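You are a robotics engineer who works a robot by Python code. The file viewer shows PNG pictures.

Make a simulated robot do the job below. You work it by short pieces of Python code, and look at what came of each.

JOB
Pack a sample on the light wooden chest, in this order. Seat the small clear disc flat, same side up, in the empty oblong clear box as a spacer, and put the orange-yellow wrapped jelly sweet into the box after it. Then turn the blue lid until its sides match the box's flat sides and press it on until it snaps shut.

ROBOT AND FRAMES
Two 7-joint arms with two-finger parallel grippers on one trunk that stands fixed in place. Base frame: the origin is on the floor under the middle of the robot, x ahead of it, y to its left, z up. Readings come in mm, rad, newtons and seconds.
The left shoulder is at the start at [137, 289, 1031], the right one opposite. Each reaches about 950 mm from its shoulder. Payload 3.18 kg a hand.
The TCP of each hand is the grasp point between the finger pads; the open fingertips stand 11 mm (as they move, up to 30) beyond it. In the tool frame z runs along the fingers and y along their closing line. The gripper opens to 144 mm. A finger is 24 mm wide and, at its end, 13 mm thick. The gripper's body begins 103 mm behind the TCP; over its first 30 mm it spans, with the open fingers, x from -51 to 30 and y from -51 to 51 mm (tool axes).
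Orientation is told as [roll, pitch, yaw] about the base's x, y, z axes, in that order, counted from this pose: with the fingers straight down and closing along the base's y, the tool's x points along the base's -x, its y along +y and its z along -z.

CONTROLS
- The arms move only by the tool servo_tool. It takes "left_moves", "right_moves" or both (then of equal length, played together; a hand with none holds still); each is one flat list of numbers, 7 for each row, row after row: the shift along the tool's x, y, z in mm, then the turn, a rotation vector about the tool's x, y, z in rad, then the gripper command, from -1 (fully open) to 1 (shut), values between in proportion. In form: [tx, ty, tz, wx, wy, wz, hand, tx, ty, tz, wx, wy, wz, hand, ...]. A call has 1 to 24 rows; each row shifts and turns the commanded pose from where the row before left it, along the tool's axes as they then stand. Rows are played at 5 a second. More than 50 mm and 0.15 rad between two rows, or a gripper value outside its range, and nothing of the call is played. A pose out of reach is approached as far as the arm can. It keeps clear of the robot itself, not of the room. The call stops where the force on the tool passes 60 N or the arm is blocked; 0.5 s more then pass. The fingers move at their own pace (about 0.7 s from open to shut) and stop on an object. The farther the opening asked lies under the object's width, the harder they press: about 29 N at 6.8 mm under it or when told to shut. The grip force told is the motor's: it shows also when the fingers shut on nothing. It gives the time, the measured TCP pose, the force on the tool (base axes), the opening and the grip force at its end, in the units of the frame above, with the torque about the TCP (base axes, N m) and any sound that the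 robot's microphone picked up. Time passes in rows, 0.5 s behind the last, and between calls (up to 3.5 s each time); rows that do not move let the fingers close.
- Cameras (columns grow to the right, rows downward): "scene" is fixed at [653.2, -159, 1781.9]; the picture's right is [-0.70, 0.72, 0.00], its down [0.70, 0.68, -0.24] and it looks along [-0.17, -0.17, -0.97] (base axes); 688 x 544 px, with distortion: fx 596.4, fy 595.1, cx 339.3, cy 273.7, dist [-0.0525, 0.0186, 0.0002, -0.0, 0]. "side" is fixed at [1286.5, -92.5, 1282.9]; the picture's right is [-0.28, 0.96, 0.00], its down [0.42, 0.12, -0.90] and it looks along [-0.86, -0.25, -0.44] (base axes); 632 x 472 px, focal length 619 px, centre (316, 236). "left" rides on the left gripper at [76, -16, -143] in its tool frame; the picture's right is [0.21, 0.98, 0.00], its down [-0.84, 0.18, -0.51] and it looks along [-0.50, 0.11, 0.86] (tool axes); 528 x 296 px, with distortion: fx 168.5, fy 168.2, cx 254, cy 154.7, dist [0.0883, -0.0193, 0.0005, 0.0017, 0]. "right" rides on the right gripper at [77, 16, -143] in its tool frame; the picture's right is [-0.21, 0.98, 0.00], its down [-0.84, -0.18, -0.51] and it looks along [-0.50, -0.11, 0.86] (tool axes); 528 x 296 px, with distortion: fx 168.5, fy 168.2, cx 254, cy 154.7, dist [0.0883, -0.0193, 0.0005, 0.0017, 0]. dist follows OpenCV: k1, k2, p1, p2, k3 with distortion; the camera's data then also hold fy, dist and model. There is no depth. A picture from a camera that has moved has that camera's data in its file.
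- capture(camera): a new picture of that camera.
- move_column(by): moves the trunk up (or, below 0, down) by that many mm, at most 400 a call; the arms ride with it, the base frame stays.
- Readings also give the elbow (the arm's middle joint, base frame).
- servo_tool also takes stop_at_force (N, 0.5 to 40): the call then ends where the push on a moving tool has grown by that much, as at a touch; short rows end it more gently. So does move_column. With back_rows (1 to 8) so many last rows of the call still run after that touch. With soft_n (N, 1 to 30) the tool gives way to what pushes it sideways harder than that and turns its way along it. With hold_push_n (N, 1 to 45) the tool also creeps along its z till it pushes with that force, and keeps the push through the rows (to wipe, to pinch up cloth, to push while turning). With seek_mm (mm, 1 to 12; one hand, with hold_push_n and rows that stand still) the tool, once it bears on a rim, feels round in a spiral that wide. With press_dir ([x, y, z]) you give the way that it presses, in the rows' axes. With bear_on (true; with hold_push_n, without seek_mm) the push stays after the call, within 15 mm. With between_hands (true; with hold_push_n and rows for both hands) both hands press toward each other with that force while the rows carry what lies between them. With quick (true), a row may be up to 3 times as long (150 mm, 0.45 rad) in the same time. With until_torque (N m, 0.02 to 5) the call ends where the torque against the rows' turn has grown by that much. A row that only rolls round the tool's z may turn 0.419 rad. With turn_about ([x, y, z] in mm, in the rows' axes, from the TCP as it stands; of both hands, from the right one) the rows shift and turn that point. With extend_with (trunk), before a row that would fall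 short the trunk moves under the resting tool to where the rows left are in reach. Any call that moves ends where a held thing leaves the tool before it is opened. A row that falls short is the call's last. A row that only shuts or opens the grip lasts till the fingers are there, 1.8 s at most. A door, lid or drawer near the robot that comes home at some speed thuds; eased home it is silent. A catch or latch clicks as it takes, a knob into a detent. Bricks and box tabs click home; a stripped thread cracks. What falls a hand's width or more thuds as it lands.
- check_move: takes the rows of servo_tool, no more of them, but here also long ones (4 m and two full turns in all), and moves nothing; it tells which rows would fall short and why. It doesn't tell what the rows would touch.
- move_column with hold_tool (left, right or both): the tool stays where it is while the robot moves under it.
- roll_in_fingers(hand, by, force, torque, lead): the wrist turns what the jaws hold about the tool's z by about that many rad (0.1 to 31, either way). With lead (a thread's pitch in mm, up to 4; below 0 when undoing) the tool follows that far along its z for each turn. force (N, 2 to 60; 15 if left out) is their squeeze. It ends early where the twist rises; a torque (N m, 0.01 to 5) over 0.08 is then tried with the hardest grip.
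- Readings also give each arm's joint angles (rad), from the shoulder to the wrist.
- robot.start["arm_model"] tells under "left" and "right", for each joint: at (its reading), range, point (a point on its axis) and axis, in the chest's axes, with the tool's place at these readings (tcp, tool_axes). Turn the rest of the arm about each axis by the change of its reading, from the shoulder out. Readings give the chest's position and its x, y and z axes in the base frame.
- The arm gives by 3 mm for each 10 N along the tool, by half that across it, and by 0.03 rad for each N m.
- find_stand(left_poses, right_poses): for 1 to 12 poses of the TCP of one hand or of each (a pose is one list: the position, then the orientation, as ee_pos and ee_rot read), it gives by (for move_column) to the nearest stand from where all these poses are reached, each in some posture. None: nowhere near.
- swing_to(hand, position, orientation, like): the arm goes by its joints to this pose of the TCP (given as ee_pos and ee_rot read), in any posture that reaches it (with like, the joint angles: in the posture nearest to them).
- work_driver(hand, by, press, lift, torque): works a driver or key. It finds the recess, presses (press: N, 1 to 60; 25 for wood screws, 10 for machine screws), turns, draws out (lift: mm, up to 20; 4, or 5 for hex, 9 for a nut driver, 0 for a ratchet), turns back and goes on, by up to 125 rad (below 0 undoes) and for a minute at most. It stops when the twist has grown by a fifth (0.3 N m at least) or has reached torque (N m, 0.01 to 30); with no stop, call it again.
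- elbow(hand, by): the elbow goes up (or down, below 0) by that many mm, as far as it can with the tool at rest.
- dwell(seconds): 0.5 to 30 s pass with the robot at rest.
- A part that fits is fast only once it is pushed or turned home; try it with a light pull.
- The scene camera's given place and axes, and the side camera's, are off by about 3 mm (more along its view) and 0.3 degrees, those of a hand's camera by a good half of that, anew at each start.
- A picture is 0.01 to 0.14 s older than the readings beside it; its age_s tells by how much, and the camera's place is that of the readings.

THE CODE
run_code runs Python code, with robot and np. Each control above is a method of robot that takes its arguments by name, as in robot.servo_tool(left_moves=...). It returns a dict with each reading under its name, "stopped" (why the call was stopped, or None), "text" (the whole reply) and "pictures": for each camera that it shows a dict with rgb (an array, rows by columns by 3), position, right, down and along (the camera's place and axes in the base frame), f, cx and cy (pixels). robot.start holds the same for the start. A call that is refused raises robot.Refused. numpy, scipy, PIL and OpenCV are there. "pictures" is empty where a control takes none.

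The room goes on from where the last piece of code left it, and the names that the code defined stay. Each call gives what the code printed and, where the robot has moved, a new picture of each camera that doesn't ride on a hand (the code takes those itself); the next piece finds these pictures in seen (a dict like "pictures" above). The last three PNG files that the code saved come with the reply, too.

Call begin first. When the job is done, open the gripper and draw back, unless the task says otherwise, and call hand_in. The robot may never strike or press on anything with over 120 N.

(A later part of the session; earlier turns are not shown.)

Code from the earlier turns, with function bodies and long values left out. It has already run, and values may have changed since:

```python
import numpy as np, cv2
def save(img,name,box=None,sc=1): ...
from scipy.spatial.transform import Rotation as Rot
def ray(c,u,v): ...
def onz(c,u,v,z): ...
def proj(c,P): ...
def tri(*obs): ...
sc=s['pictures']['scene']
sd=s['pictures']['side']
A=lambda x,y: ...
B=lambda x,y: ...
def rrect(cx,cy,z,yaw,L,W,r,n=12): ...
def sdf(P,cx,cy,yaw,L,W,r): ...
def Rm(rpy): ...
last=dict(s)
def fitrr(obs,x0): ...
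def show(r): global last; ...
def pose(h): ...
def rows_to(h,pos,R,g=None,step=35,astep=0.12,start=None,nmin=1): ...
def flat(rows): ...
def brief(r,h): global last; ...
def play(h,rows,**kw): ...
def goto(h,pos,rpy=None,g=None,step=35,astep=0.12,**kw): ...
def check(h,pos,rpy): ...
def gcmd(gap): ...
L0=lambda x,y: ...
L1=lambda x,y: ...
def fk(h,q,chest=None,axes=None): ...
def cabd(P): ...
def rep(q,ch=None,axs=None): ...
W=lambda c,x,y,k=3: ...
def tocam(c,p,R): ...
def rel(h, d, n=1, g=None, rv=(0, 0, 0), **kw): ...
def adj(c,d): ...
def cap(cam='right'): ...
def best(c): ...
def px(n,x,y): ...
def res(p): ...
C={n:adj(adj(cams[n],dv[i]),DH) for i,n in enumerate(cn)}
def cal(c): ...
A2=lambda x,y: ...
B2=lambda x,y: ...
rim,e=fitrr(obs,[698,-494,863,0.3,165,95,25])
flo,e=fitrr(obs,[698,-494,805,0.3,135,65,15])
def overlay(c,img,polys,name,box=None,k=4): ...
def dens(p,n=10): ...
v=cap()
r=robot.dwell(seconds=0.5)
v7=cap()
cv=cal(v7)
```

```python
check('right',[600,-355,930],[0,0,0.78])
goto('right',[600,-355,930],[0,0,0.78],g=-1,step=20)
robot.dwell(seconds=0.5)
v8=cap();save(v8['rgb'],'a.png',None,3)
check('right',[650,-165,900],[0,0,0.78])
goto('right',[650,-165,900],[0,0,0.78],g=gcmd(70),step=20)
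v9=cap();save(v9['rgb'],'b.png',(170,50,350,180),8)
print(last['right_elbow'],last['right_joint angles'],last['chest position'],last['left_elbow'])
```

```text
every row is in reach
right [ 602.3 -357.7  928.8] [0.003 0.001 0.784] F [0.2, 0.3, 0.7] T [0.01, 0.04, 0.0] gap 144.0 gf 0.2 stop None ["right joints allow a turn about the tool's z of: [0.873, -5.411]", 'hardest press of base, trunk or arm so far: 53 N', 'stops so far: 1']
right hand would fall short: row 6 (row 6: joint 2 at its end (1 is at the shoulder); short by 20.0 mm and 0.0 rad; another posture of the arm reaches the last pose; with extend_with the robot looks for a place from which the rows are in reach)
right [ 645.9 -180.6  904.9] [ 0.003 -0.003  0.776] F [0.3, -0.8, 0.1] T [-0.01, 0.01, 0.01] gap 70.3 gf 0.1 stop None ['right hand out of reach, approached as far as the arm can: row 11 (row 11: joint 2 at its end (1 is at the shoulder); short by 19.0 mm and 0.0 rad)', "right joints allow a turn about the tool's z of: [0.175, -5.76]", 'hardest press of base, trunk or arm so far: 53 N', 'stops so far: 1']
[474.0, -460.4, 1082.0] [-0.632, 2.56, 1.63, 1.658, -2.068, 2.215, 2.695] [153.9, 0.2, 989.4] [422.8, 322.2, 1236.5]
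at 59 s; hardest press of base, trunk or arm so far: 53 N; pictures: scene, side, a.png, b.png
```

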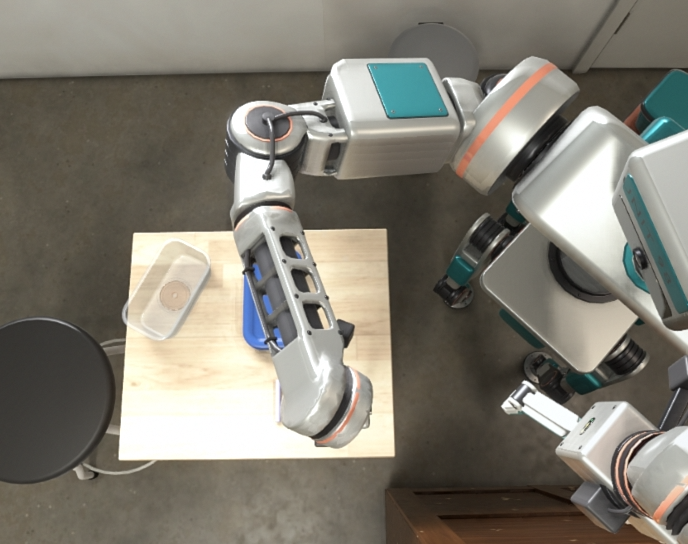

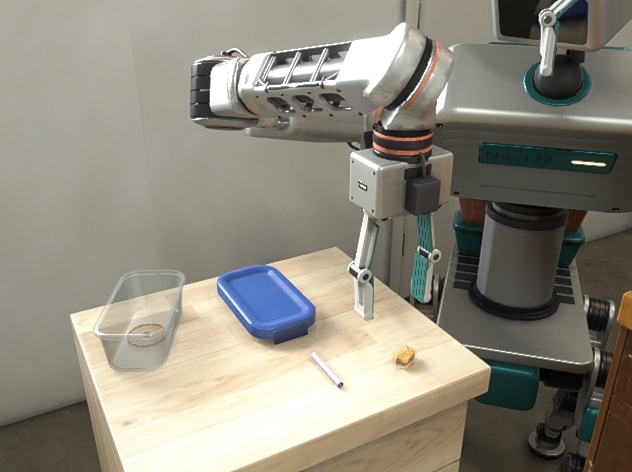

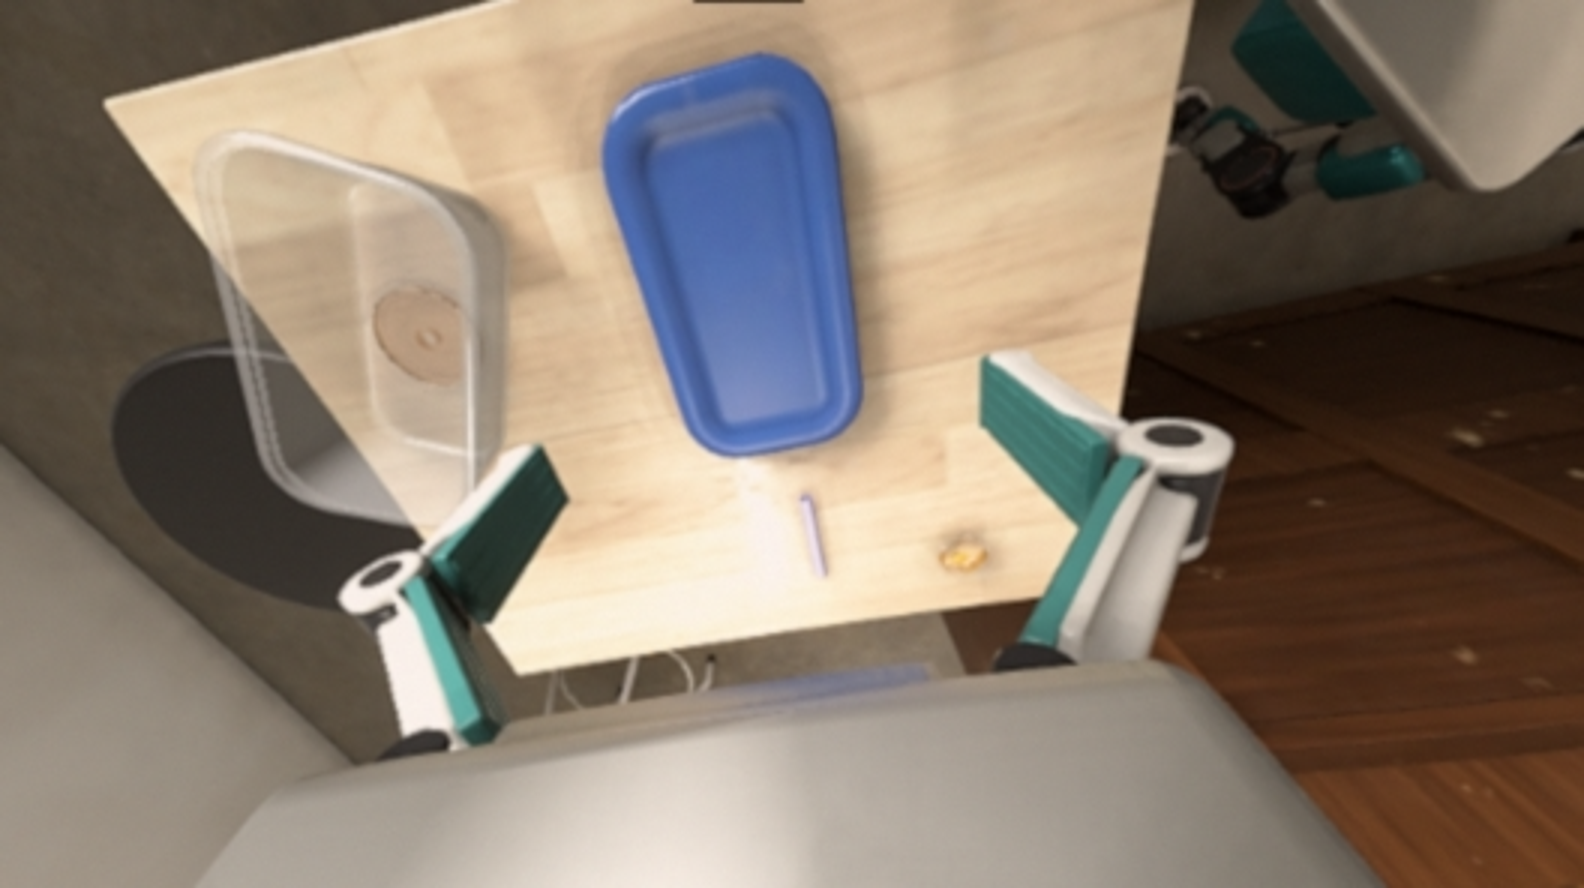

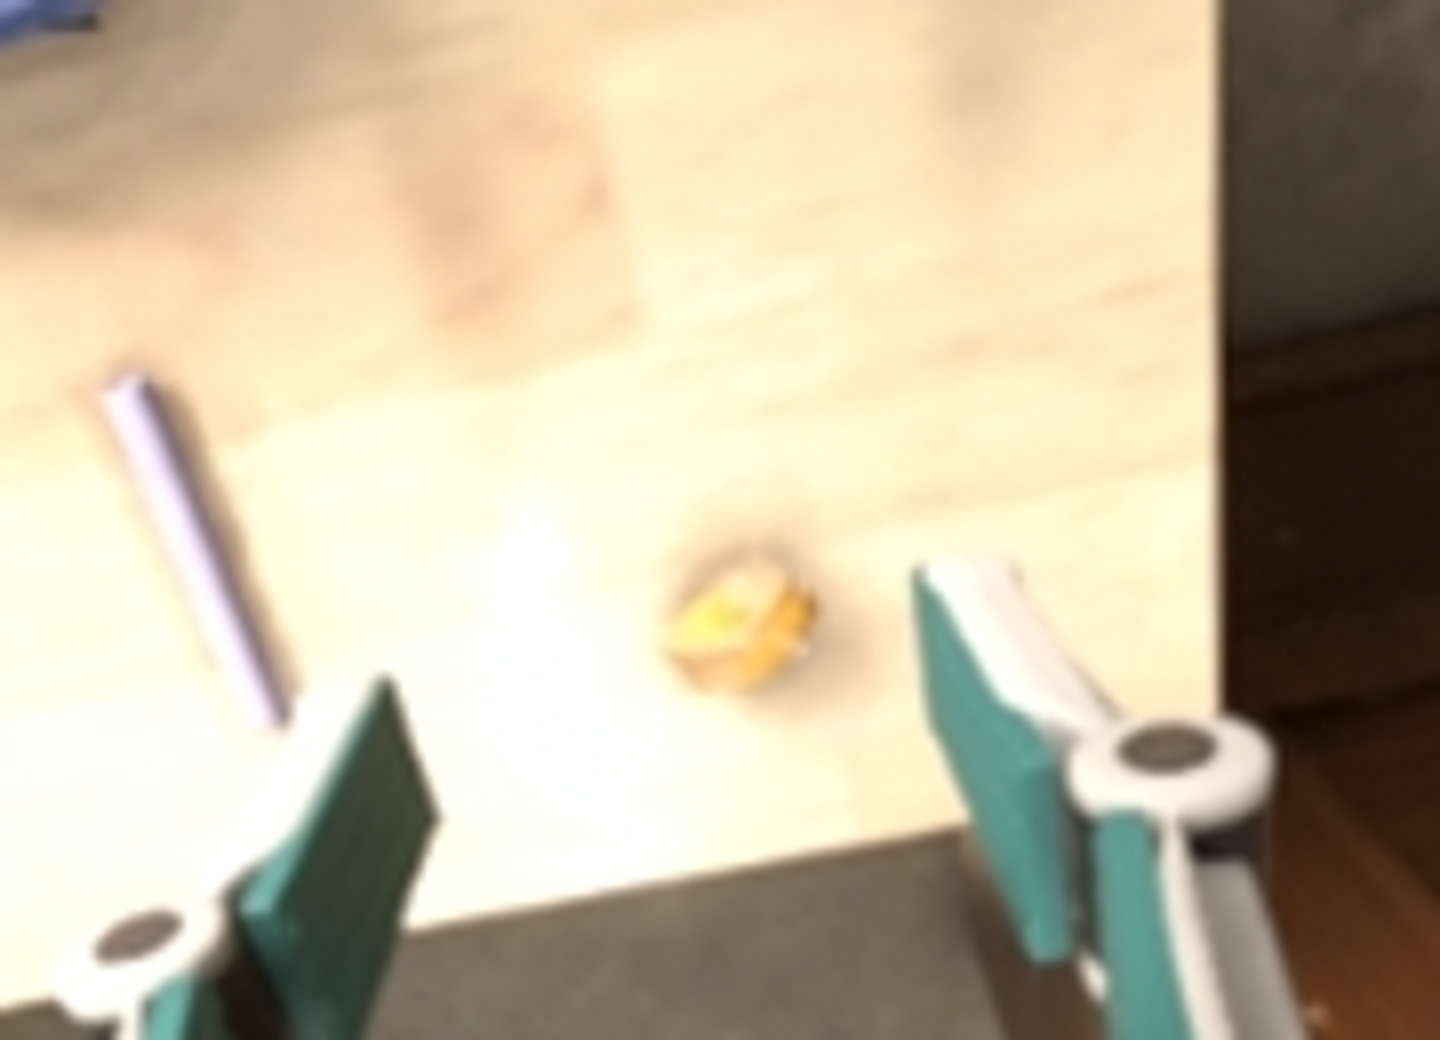

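```python
save(sd['rgb'],'a.png',(385,335,425,375),22)
save(sc['rgb'],'b.png',(320,402,356,438),24)
c8,c9=cal(v8),cal(v9)
print(tri(A2(951,838),B2(1064,378),(c9,170+742/8,50+625/8),W(C['w1'],1243,332),W(C['w2'],1497,259),W(C['v5'],1183,537)))
cmdp=(np.array([650,-165,900.]),Rm([0,0,0.78]))
def check2(pos,R,start=None):
    return robot.check_move(right_moves=flat(rows_to('right',pos,R,start=start)[:24]))['text']
def lean(yaw,ax,ay): return Rot.from_rotvec([ax,ay,0]).as_matrix()@Rm([0,0,yaw])
for yaw in [1.37,2.94]:
  for ax in [0,0.05,0.1]:
    print(yaw,ax,check2([651,-162,833],lean(yaw,ax,0),cmdp))
```

```text
(array([ 652. , -161.9,  810.5]), [1.2, 0.9, 2.4, 0.3, 0.7, 1.2])
1.37 0 every row is in reach
1.37 0.05 every row is in reach
1.37 0.1 every row is in reach
2.94 0 every row is in reach
2.94 0.05 every row is in reach
2.94 0.1 every row is in reach
at 59 s; hardest press of base, trunk or arm so far: 53 N; pictures: scene, side, a.png, b.png
```

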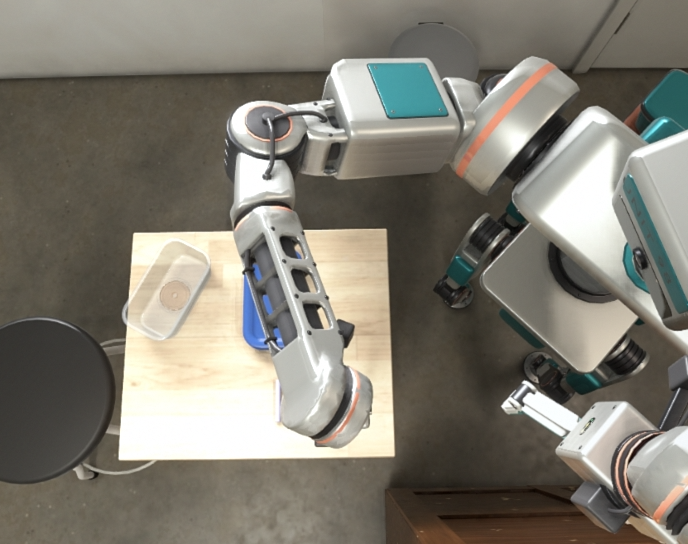

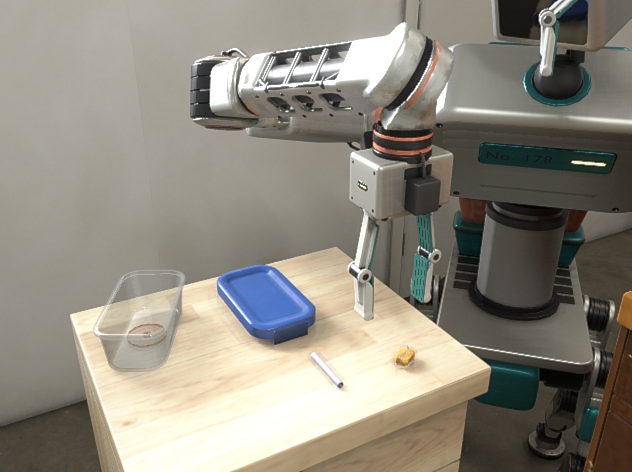

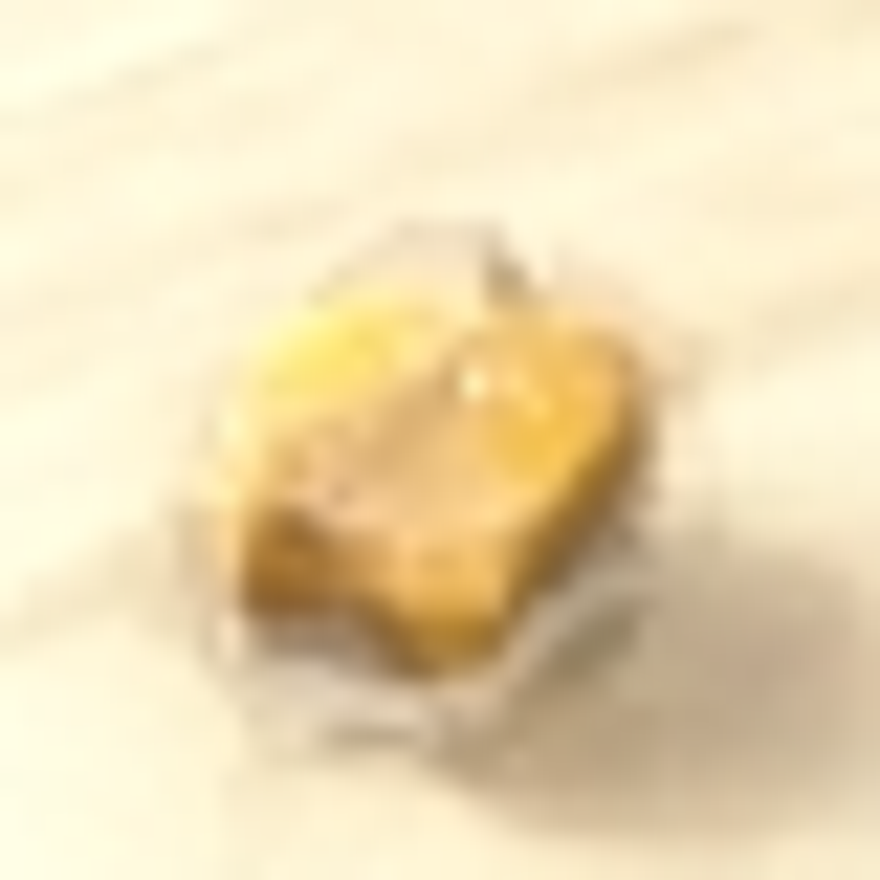

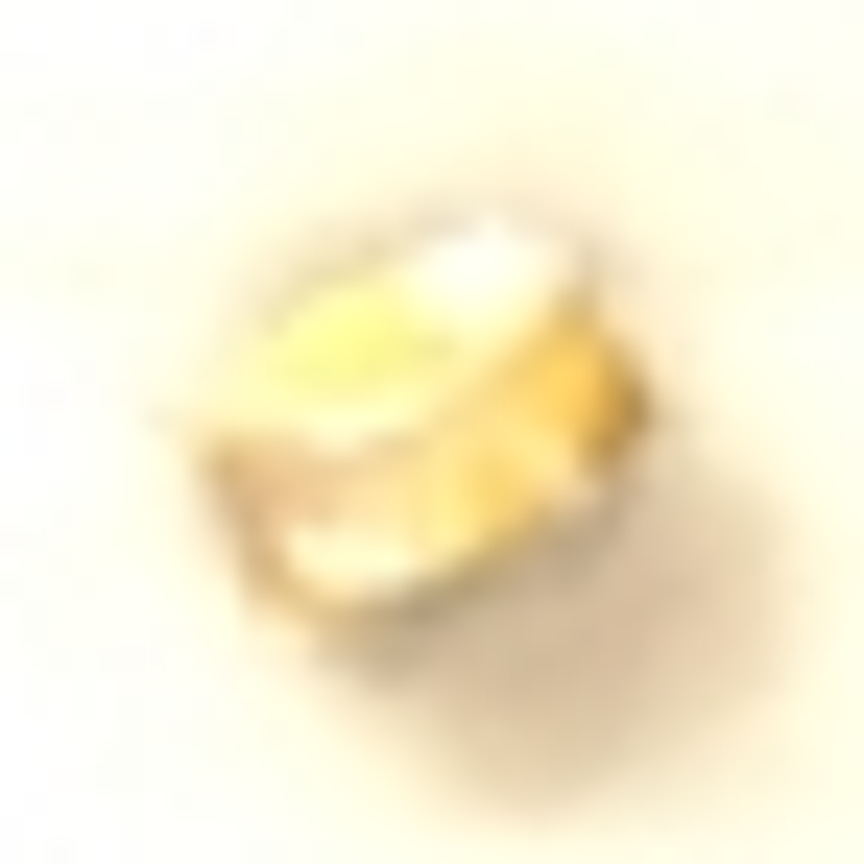

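```python
r=play('right',rows_to('right',[651,-163,866],lean(1.37,0.04,0),start=cmdp,step=8,astep=0.1))
v10=cap();save(v10['rgb'],'a.png',(200,90,310,175),12)
print(last['right_elbow'],last['right_joint angles'])
```

```text
right [ 645.1 -178.4  871.7] [ 0.002 -0.046  1.364] F [-0.4, 0.2, -0.1] T [-0.04, -0.02, 0.01] gap 70.3 gf 0.0 stop None ["right joints allow a turn about the tool's z of: [0.873, -5.236]", 'hardest press of base, trunk or arm so far: 53 N', 'stops so far: 1']
[470.0, -476.9, 1066.9] [-0.681, 2.524, 1.592, 1.712, -2.004, 2.058, 2.201]
at 61 s; hardest press of base, trunk or arm so far: 53 N; pictures: scene, side, a.png
```

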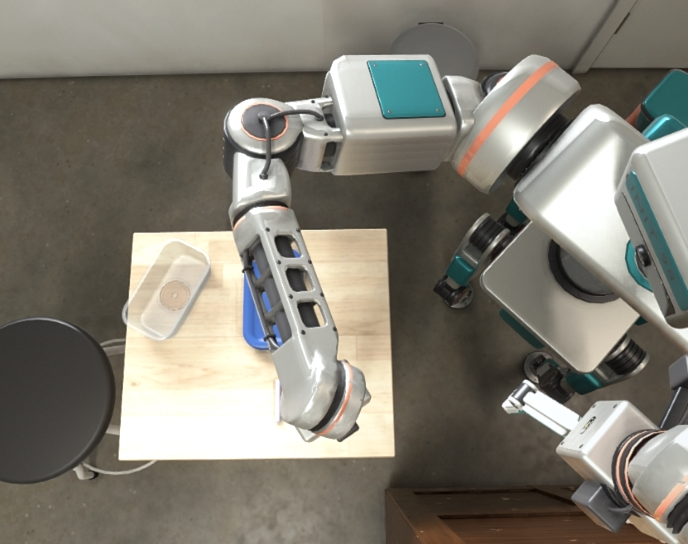

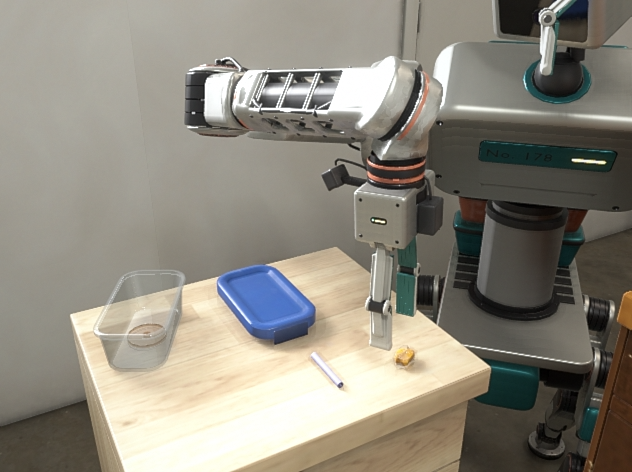

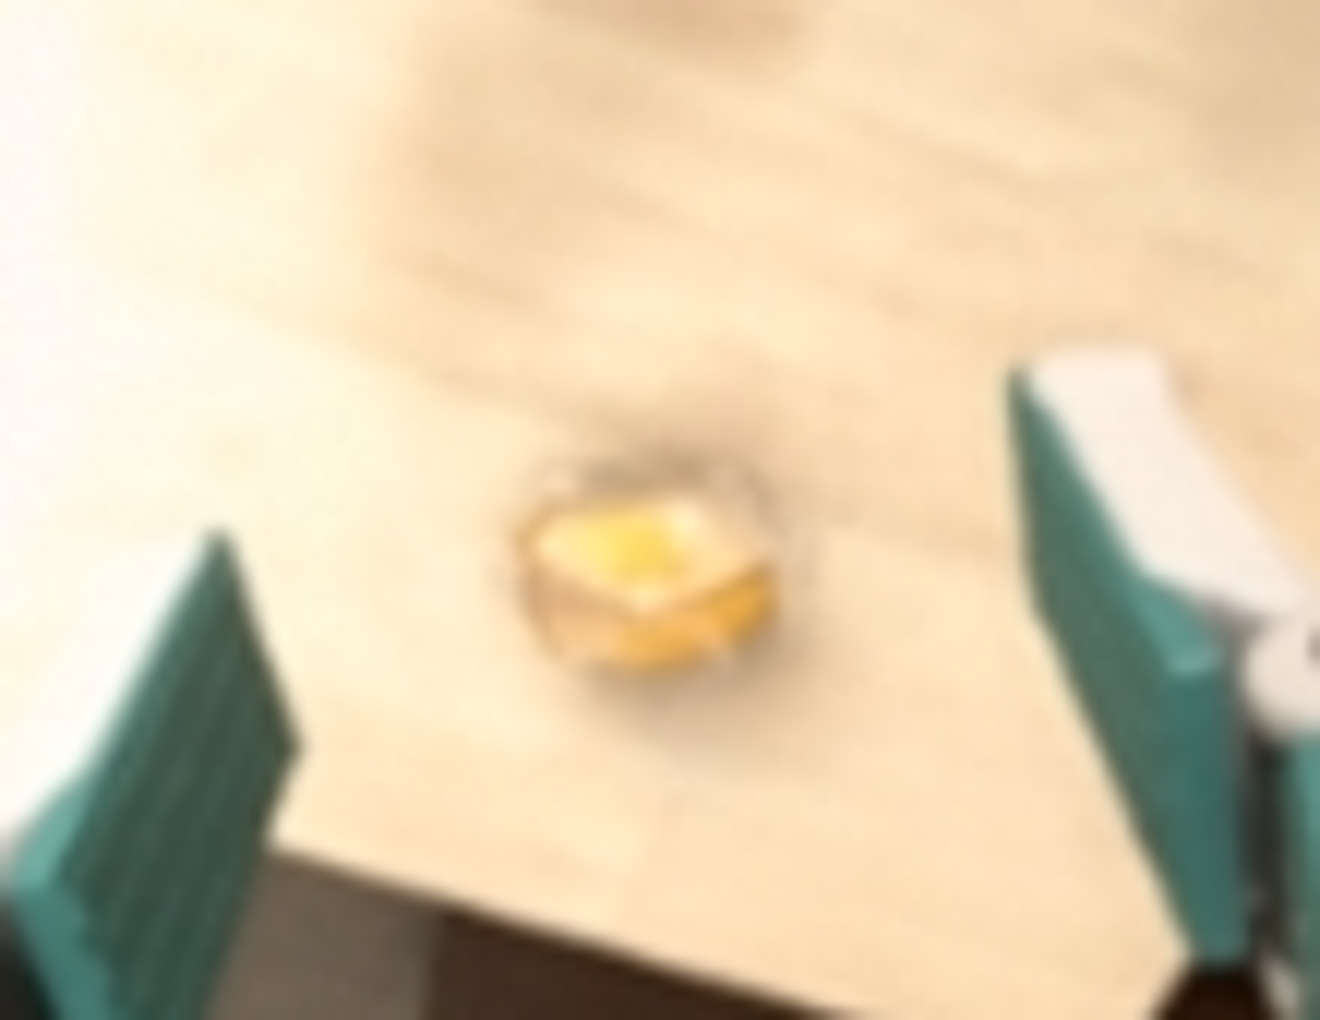

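```python
print(check2([651,-164,868],lean(2.9,0.05,0)))
r=play('right',rows_to('right',[651,-164,868],lean(2.9,0.05,0),step=8,astep=0.12))
v11=cap();save(v11['rgb'],'a.png',(200,90,310,175),12)
print(last['right_elbow'],last['right_joint angles'])
```

```text
every row is in reach
right [ 652.9 -166.2  867.3] [-0.054 -0.022  2.885] F [0.4, 0.4, -0.6] T [-0.03, -0.03, 0.03] gap 70.3 gf 0.0 stop None ["right joints allow a turn about the tool's z of: [0.0, 0.0]", 'hardest press of base, trunk or arm so far: 53 N', 'stops so far: 1']
[474.7, -463.4, 1082.0] [-0.613, 2.559, 1.494, 1.672, -1.887, 1.957, 0.707]
at 64 s; hardest press of base, trunk or arm so far: 53 N; pictures: scene, side, a.png
```

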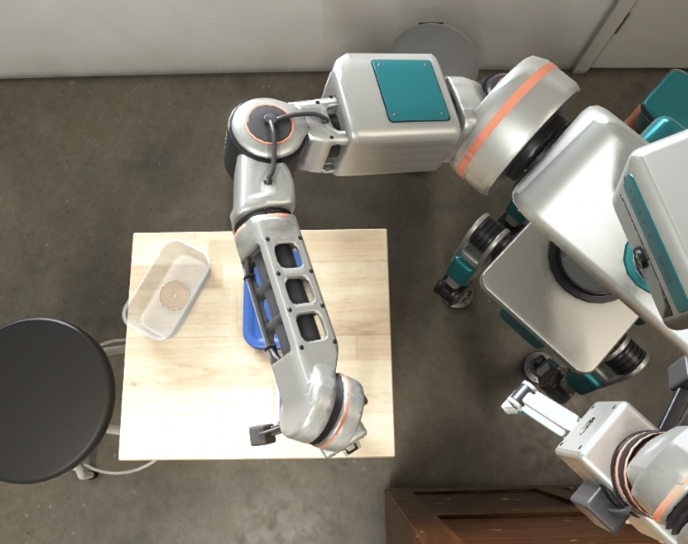

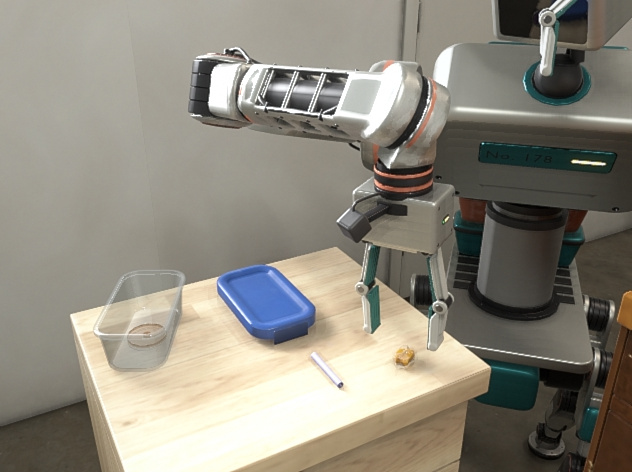

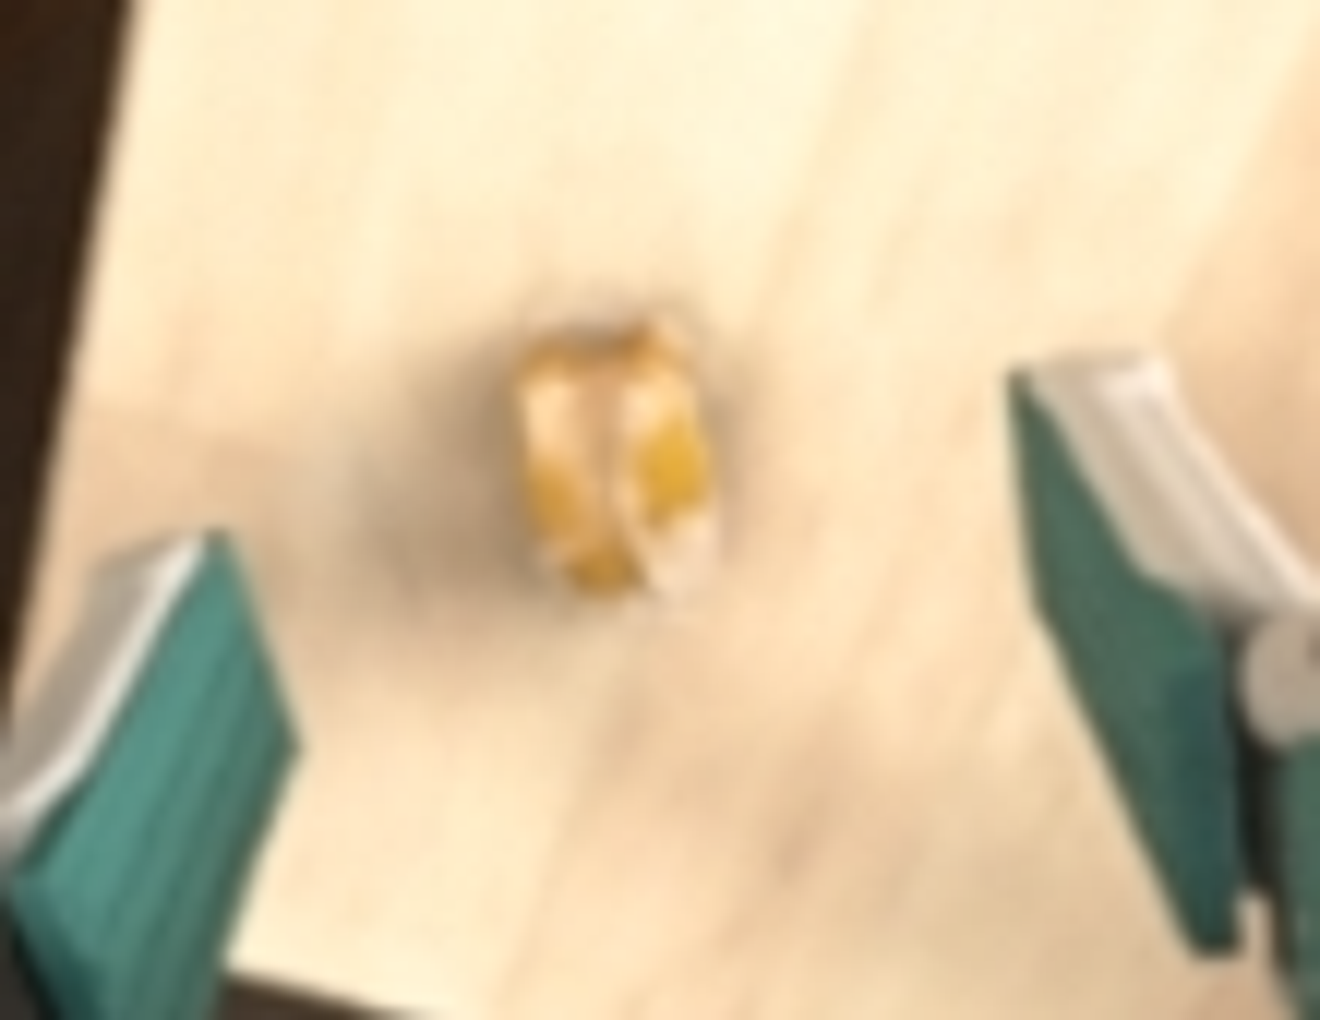

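```python
c10,c11=cal(v10),cal(v11)
Z=lambda c,x,y,x0=200,y0=90,k=12:(c,x0+(x+.5)/k-.5,y0+(y+.5)/k-.5)
sw,e=tri(Z(c10,650,565),Z(c11,618,455),A2(951,838),B2(1064,378));print(sw,e)
Rg=lean(2.9,0.04,0)
tgt=np.array([sw[0],sw[1],810])-24*Rg[:,2];print(tgt)
print(check2(tgt,Rg))
r=play('right',rows_to('right',tgt+[0,0,16],Rg,g=gcmd(44),step=5))
v=cap();save(v['rgb'],'a.png',(200,90,310,175),12)
```

```text
[ 651.2 -162.1  811.2] [0.5, 0.8, 0.7, 0.7]
[ 651.2    -163.0597  833.9808]
every row is in reach
right [ 651.4 -163.8  858.2] [-0.05  -0.015  2.887] F [-0.1, -0.8, 0.5] T [0.01, 0.02, 0.0] gap 44.8 gf 0.3 stop None ['right hand out of reach, approached as far as the arm can: row 3 (row 3: joint 2 at its end (1 is at the shoulder); short by 5.0 mm and 0.017 rad)', "right joints allow a turn about the tool's z of: [2.269, -3.665]", 'hardest press of base, trunk or arm so far: 53 N', 'stops so far: 1']
at 65 s; hardest press of base, trunk or arm so far: 53 N; pictures: scene, side, a.png
```

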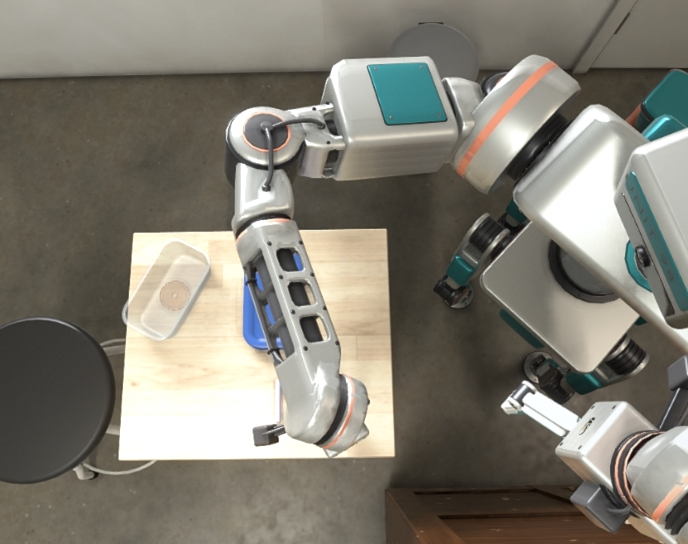

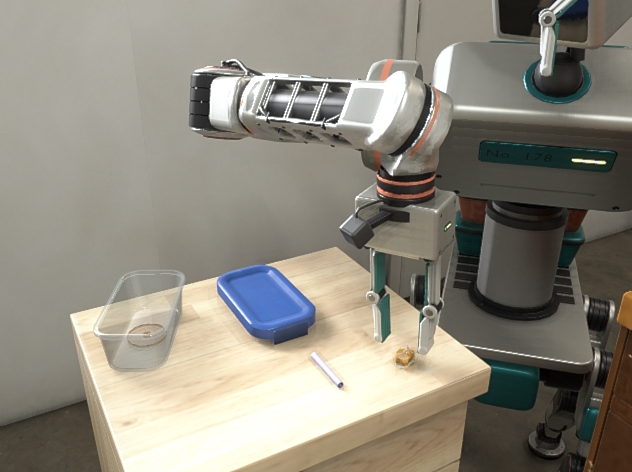

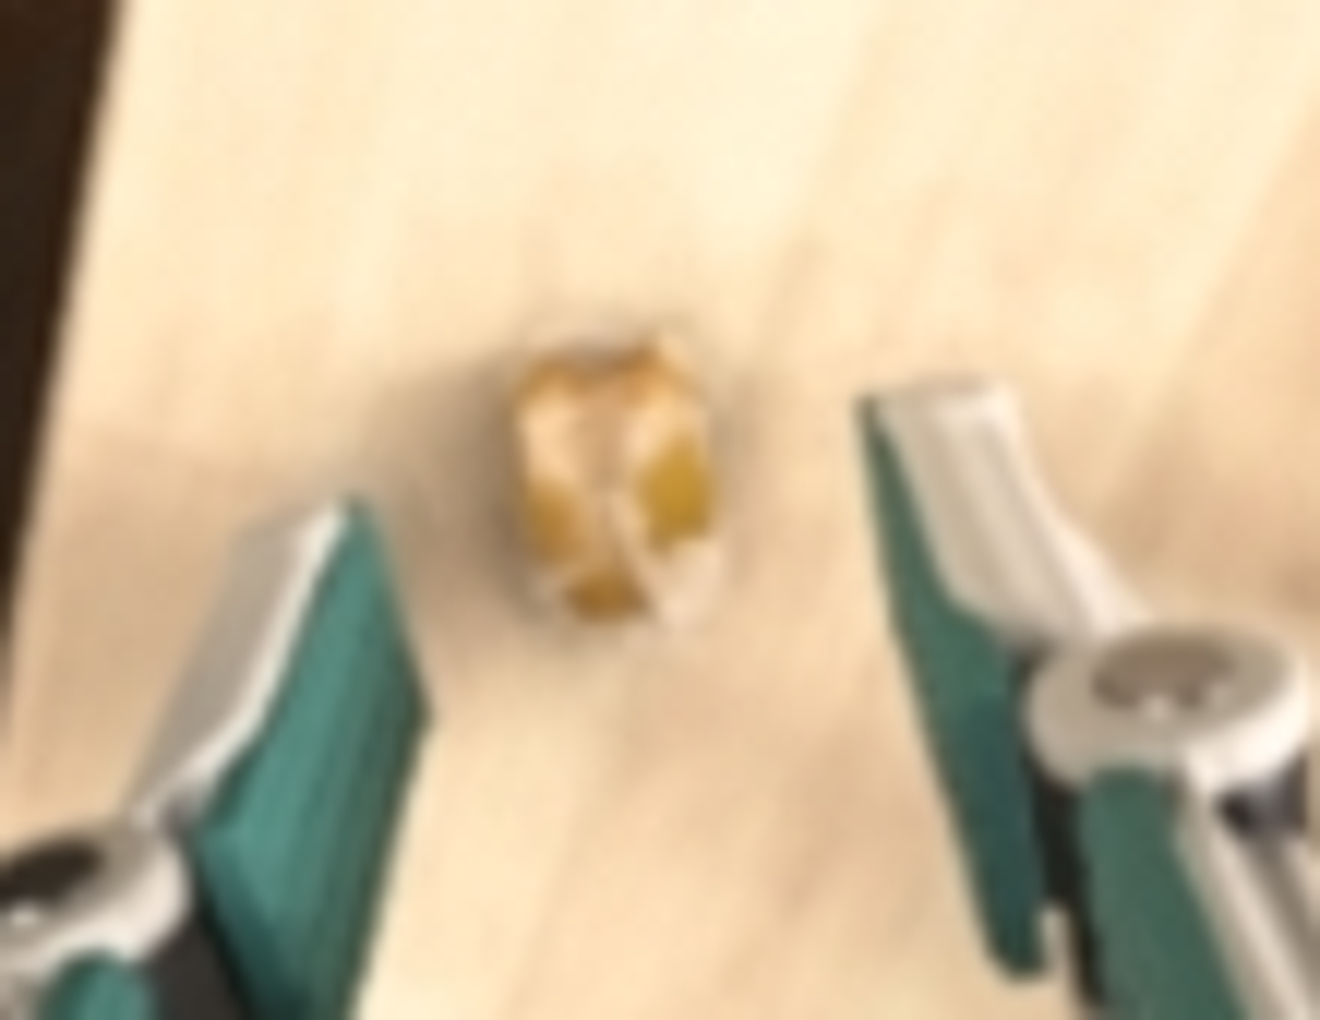

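```python
Rg=lean(2.9,0.085,-0.015)
tgt=np.array([sw[0],sw[1],811])-24.5*Rg[:,2];print(tgt)
r=play('right',rows_to('right',tgt+[0,0,20],Rg,g=gcmd(40),step=3,nmin=3))
r=play('right',rows_to('right',tgt,Rg,step=2.5),stop_at_force=3)
v=cap();save(v['rgb'],'a.png',(200,90,310,175),12)
save(cap('side')['rgb'],'c.png',(360,310,450,385),12)
```

```text
[ 650.833  -164.1799  835.4088]
right [ 651.5 -166.3  855.2] [-0.081 -0.009  2.902] F [0.7, -0.4, -0.3] T [0.01, 0.01, 0.0] gap 40.3 gf 0.0 stop None ["right joints allow a turn about the tool's z of: [2.443, -3.665]", 'hardest press of base, trunk or arm so far: 53 N', 'stops so far: 1']
right [ 650.4 -164.1  836.7] [-0.088 -0.001  2.901] F [0.2, -0.1, -0.7] T [-0.01, 0.01, -0.01] gap 40.3 gf 0.0 stop None ["right joints allow a turn about the tool's z of: [2.443, -3.84]", 'hardest press of base, trunk or arm so far: 53 N', 'stops so far: 1']
at 69 s; hardest press of base, trunk or arm so far: 53 N; pictures: scene, side, a.png, c.png
```

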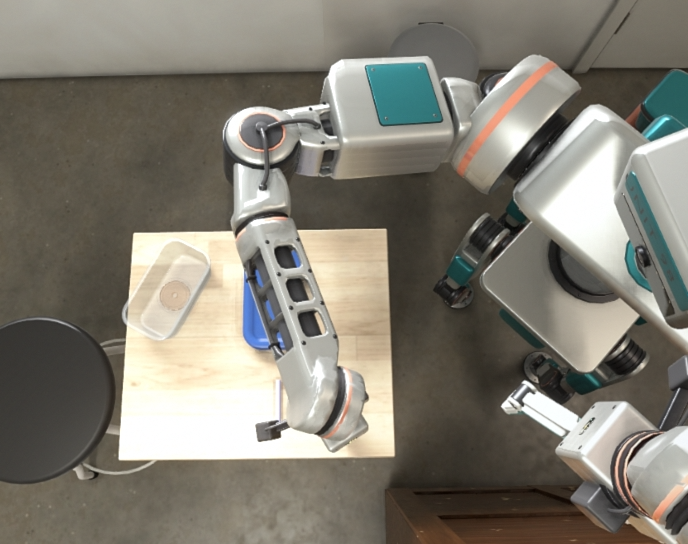

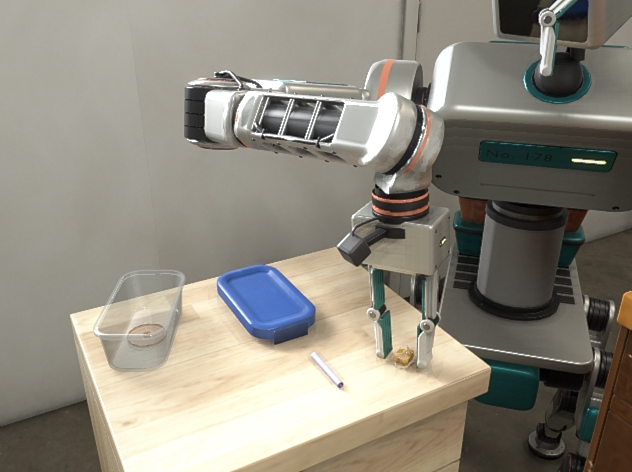

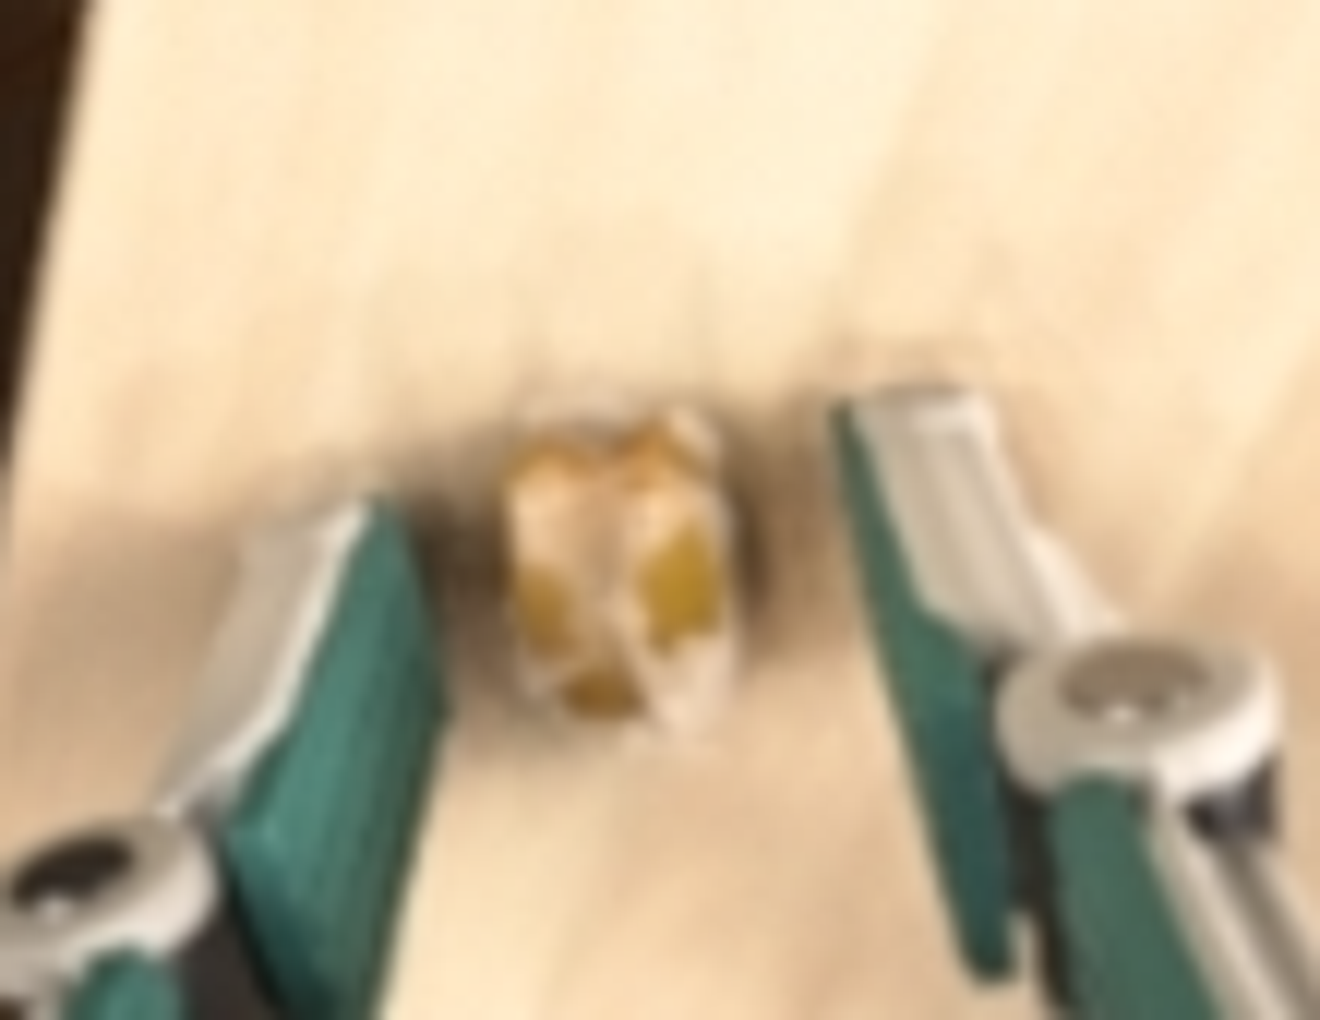

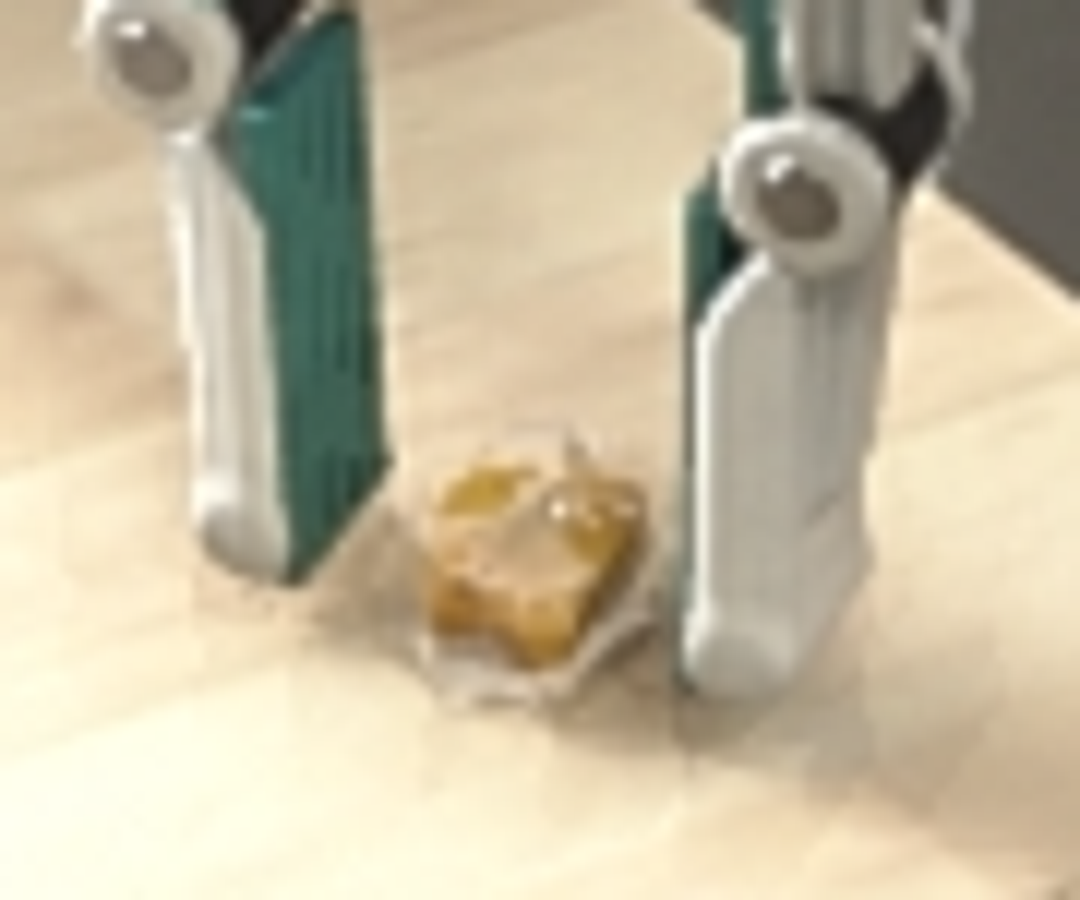

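```python
rel('right',[0.3,1.3,-1.5],2,g=gcmd(30))
for g in (26,22.8,19.6,16.4):
    r=play('right',[[0,0,0,0,0,0,gcmd(g)]]*3)
    if r['right_grasp_force']>5: break
v=cap();save(v['rgb'],'a.png',(200,90,310,175),12)
save(cap('side')['rgb'],'c.png',(360,310,450,385),12)
```

```text
right [ 651.1 -162.2  835. ] [-0.088 -0.001  2.901] F [0.3, 0.1, 0.3] T [-0.03, -0.03, -0.01] gap 30.1 gf 0.0 stop None ["right joints allow a turn about the tool's z of: [2.269, -3.84]", 'hardest press of base, trunk or arm so far: 53 N', 'stops so far: 1']
right [ 651.  -162.1  835.1] [-0.088 -0.001  2.901] F [0.1, -0.7, -0.2] T [-0.02, -0.01, -0.02] gap 26.0 gf 0.0 stop None ["right joints allow a turn about the tool's z of: [2.269, -3.84]", 'hardest press of base, trunk or arm so far: 53 N', 'stops so far: 1']
right [ 651.  -162.2  835.1] [-0.088 -0.001  2.901] F [0.2, 0.6, -0.6] T [-0.03, 0.02, 0.01] gap 21.9 gf 0.0 stop None ["right joints allow a turn about the tool's z of: [2.269, -3.84]", 'hardest press of base, trunk or arm so far: 53 N', 'stops so far: 1']
right [ 651.  -162.2  835.1] [-0.088 -0.001  2.901] F [0.3, 0.3, -0.1] T [0.0, 0.0, 0.02] gap 19.5 gf 0.1 stop None ["right joints allow a turn about the tool's z of: [2.269, -3.84]", 'hardest press of base, trunk or arm so far: 53 N', 'stops so far: 1']
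right [ 651.  -162.1  835. ] [-0.088 -0.001  2.901] F [0.2, -0.1, -0.4] T [0.01, 0.04, 0.01] gap 18.1 gf 4.1 stop None ["right joints allow a turn about the tool's z of: [2.269, -3.84]", 'hardest press of base, trunk or arm so far: 53 N', 'stops so far: 1']
at 73 s; hardest press of base, trunk or arm so far: 53 N; pictures: scene, side, a.png, c.png
```

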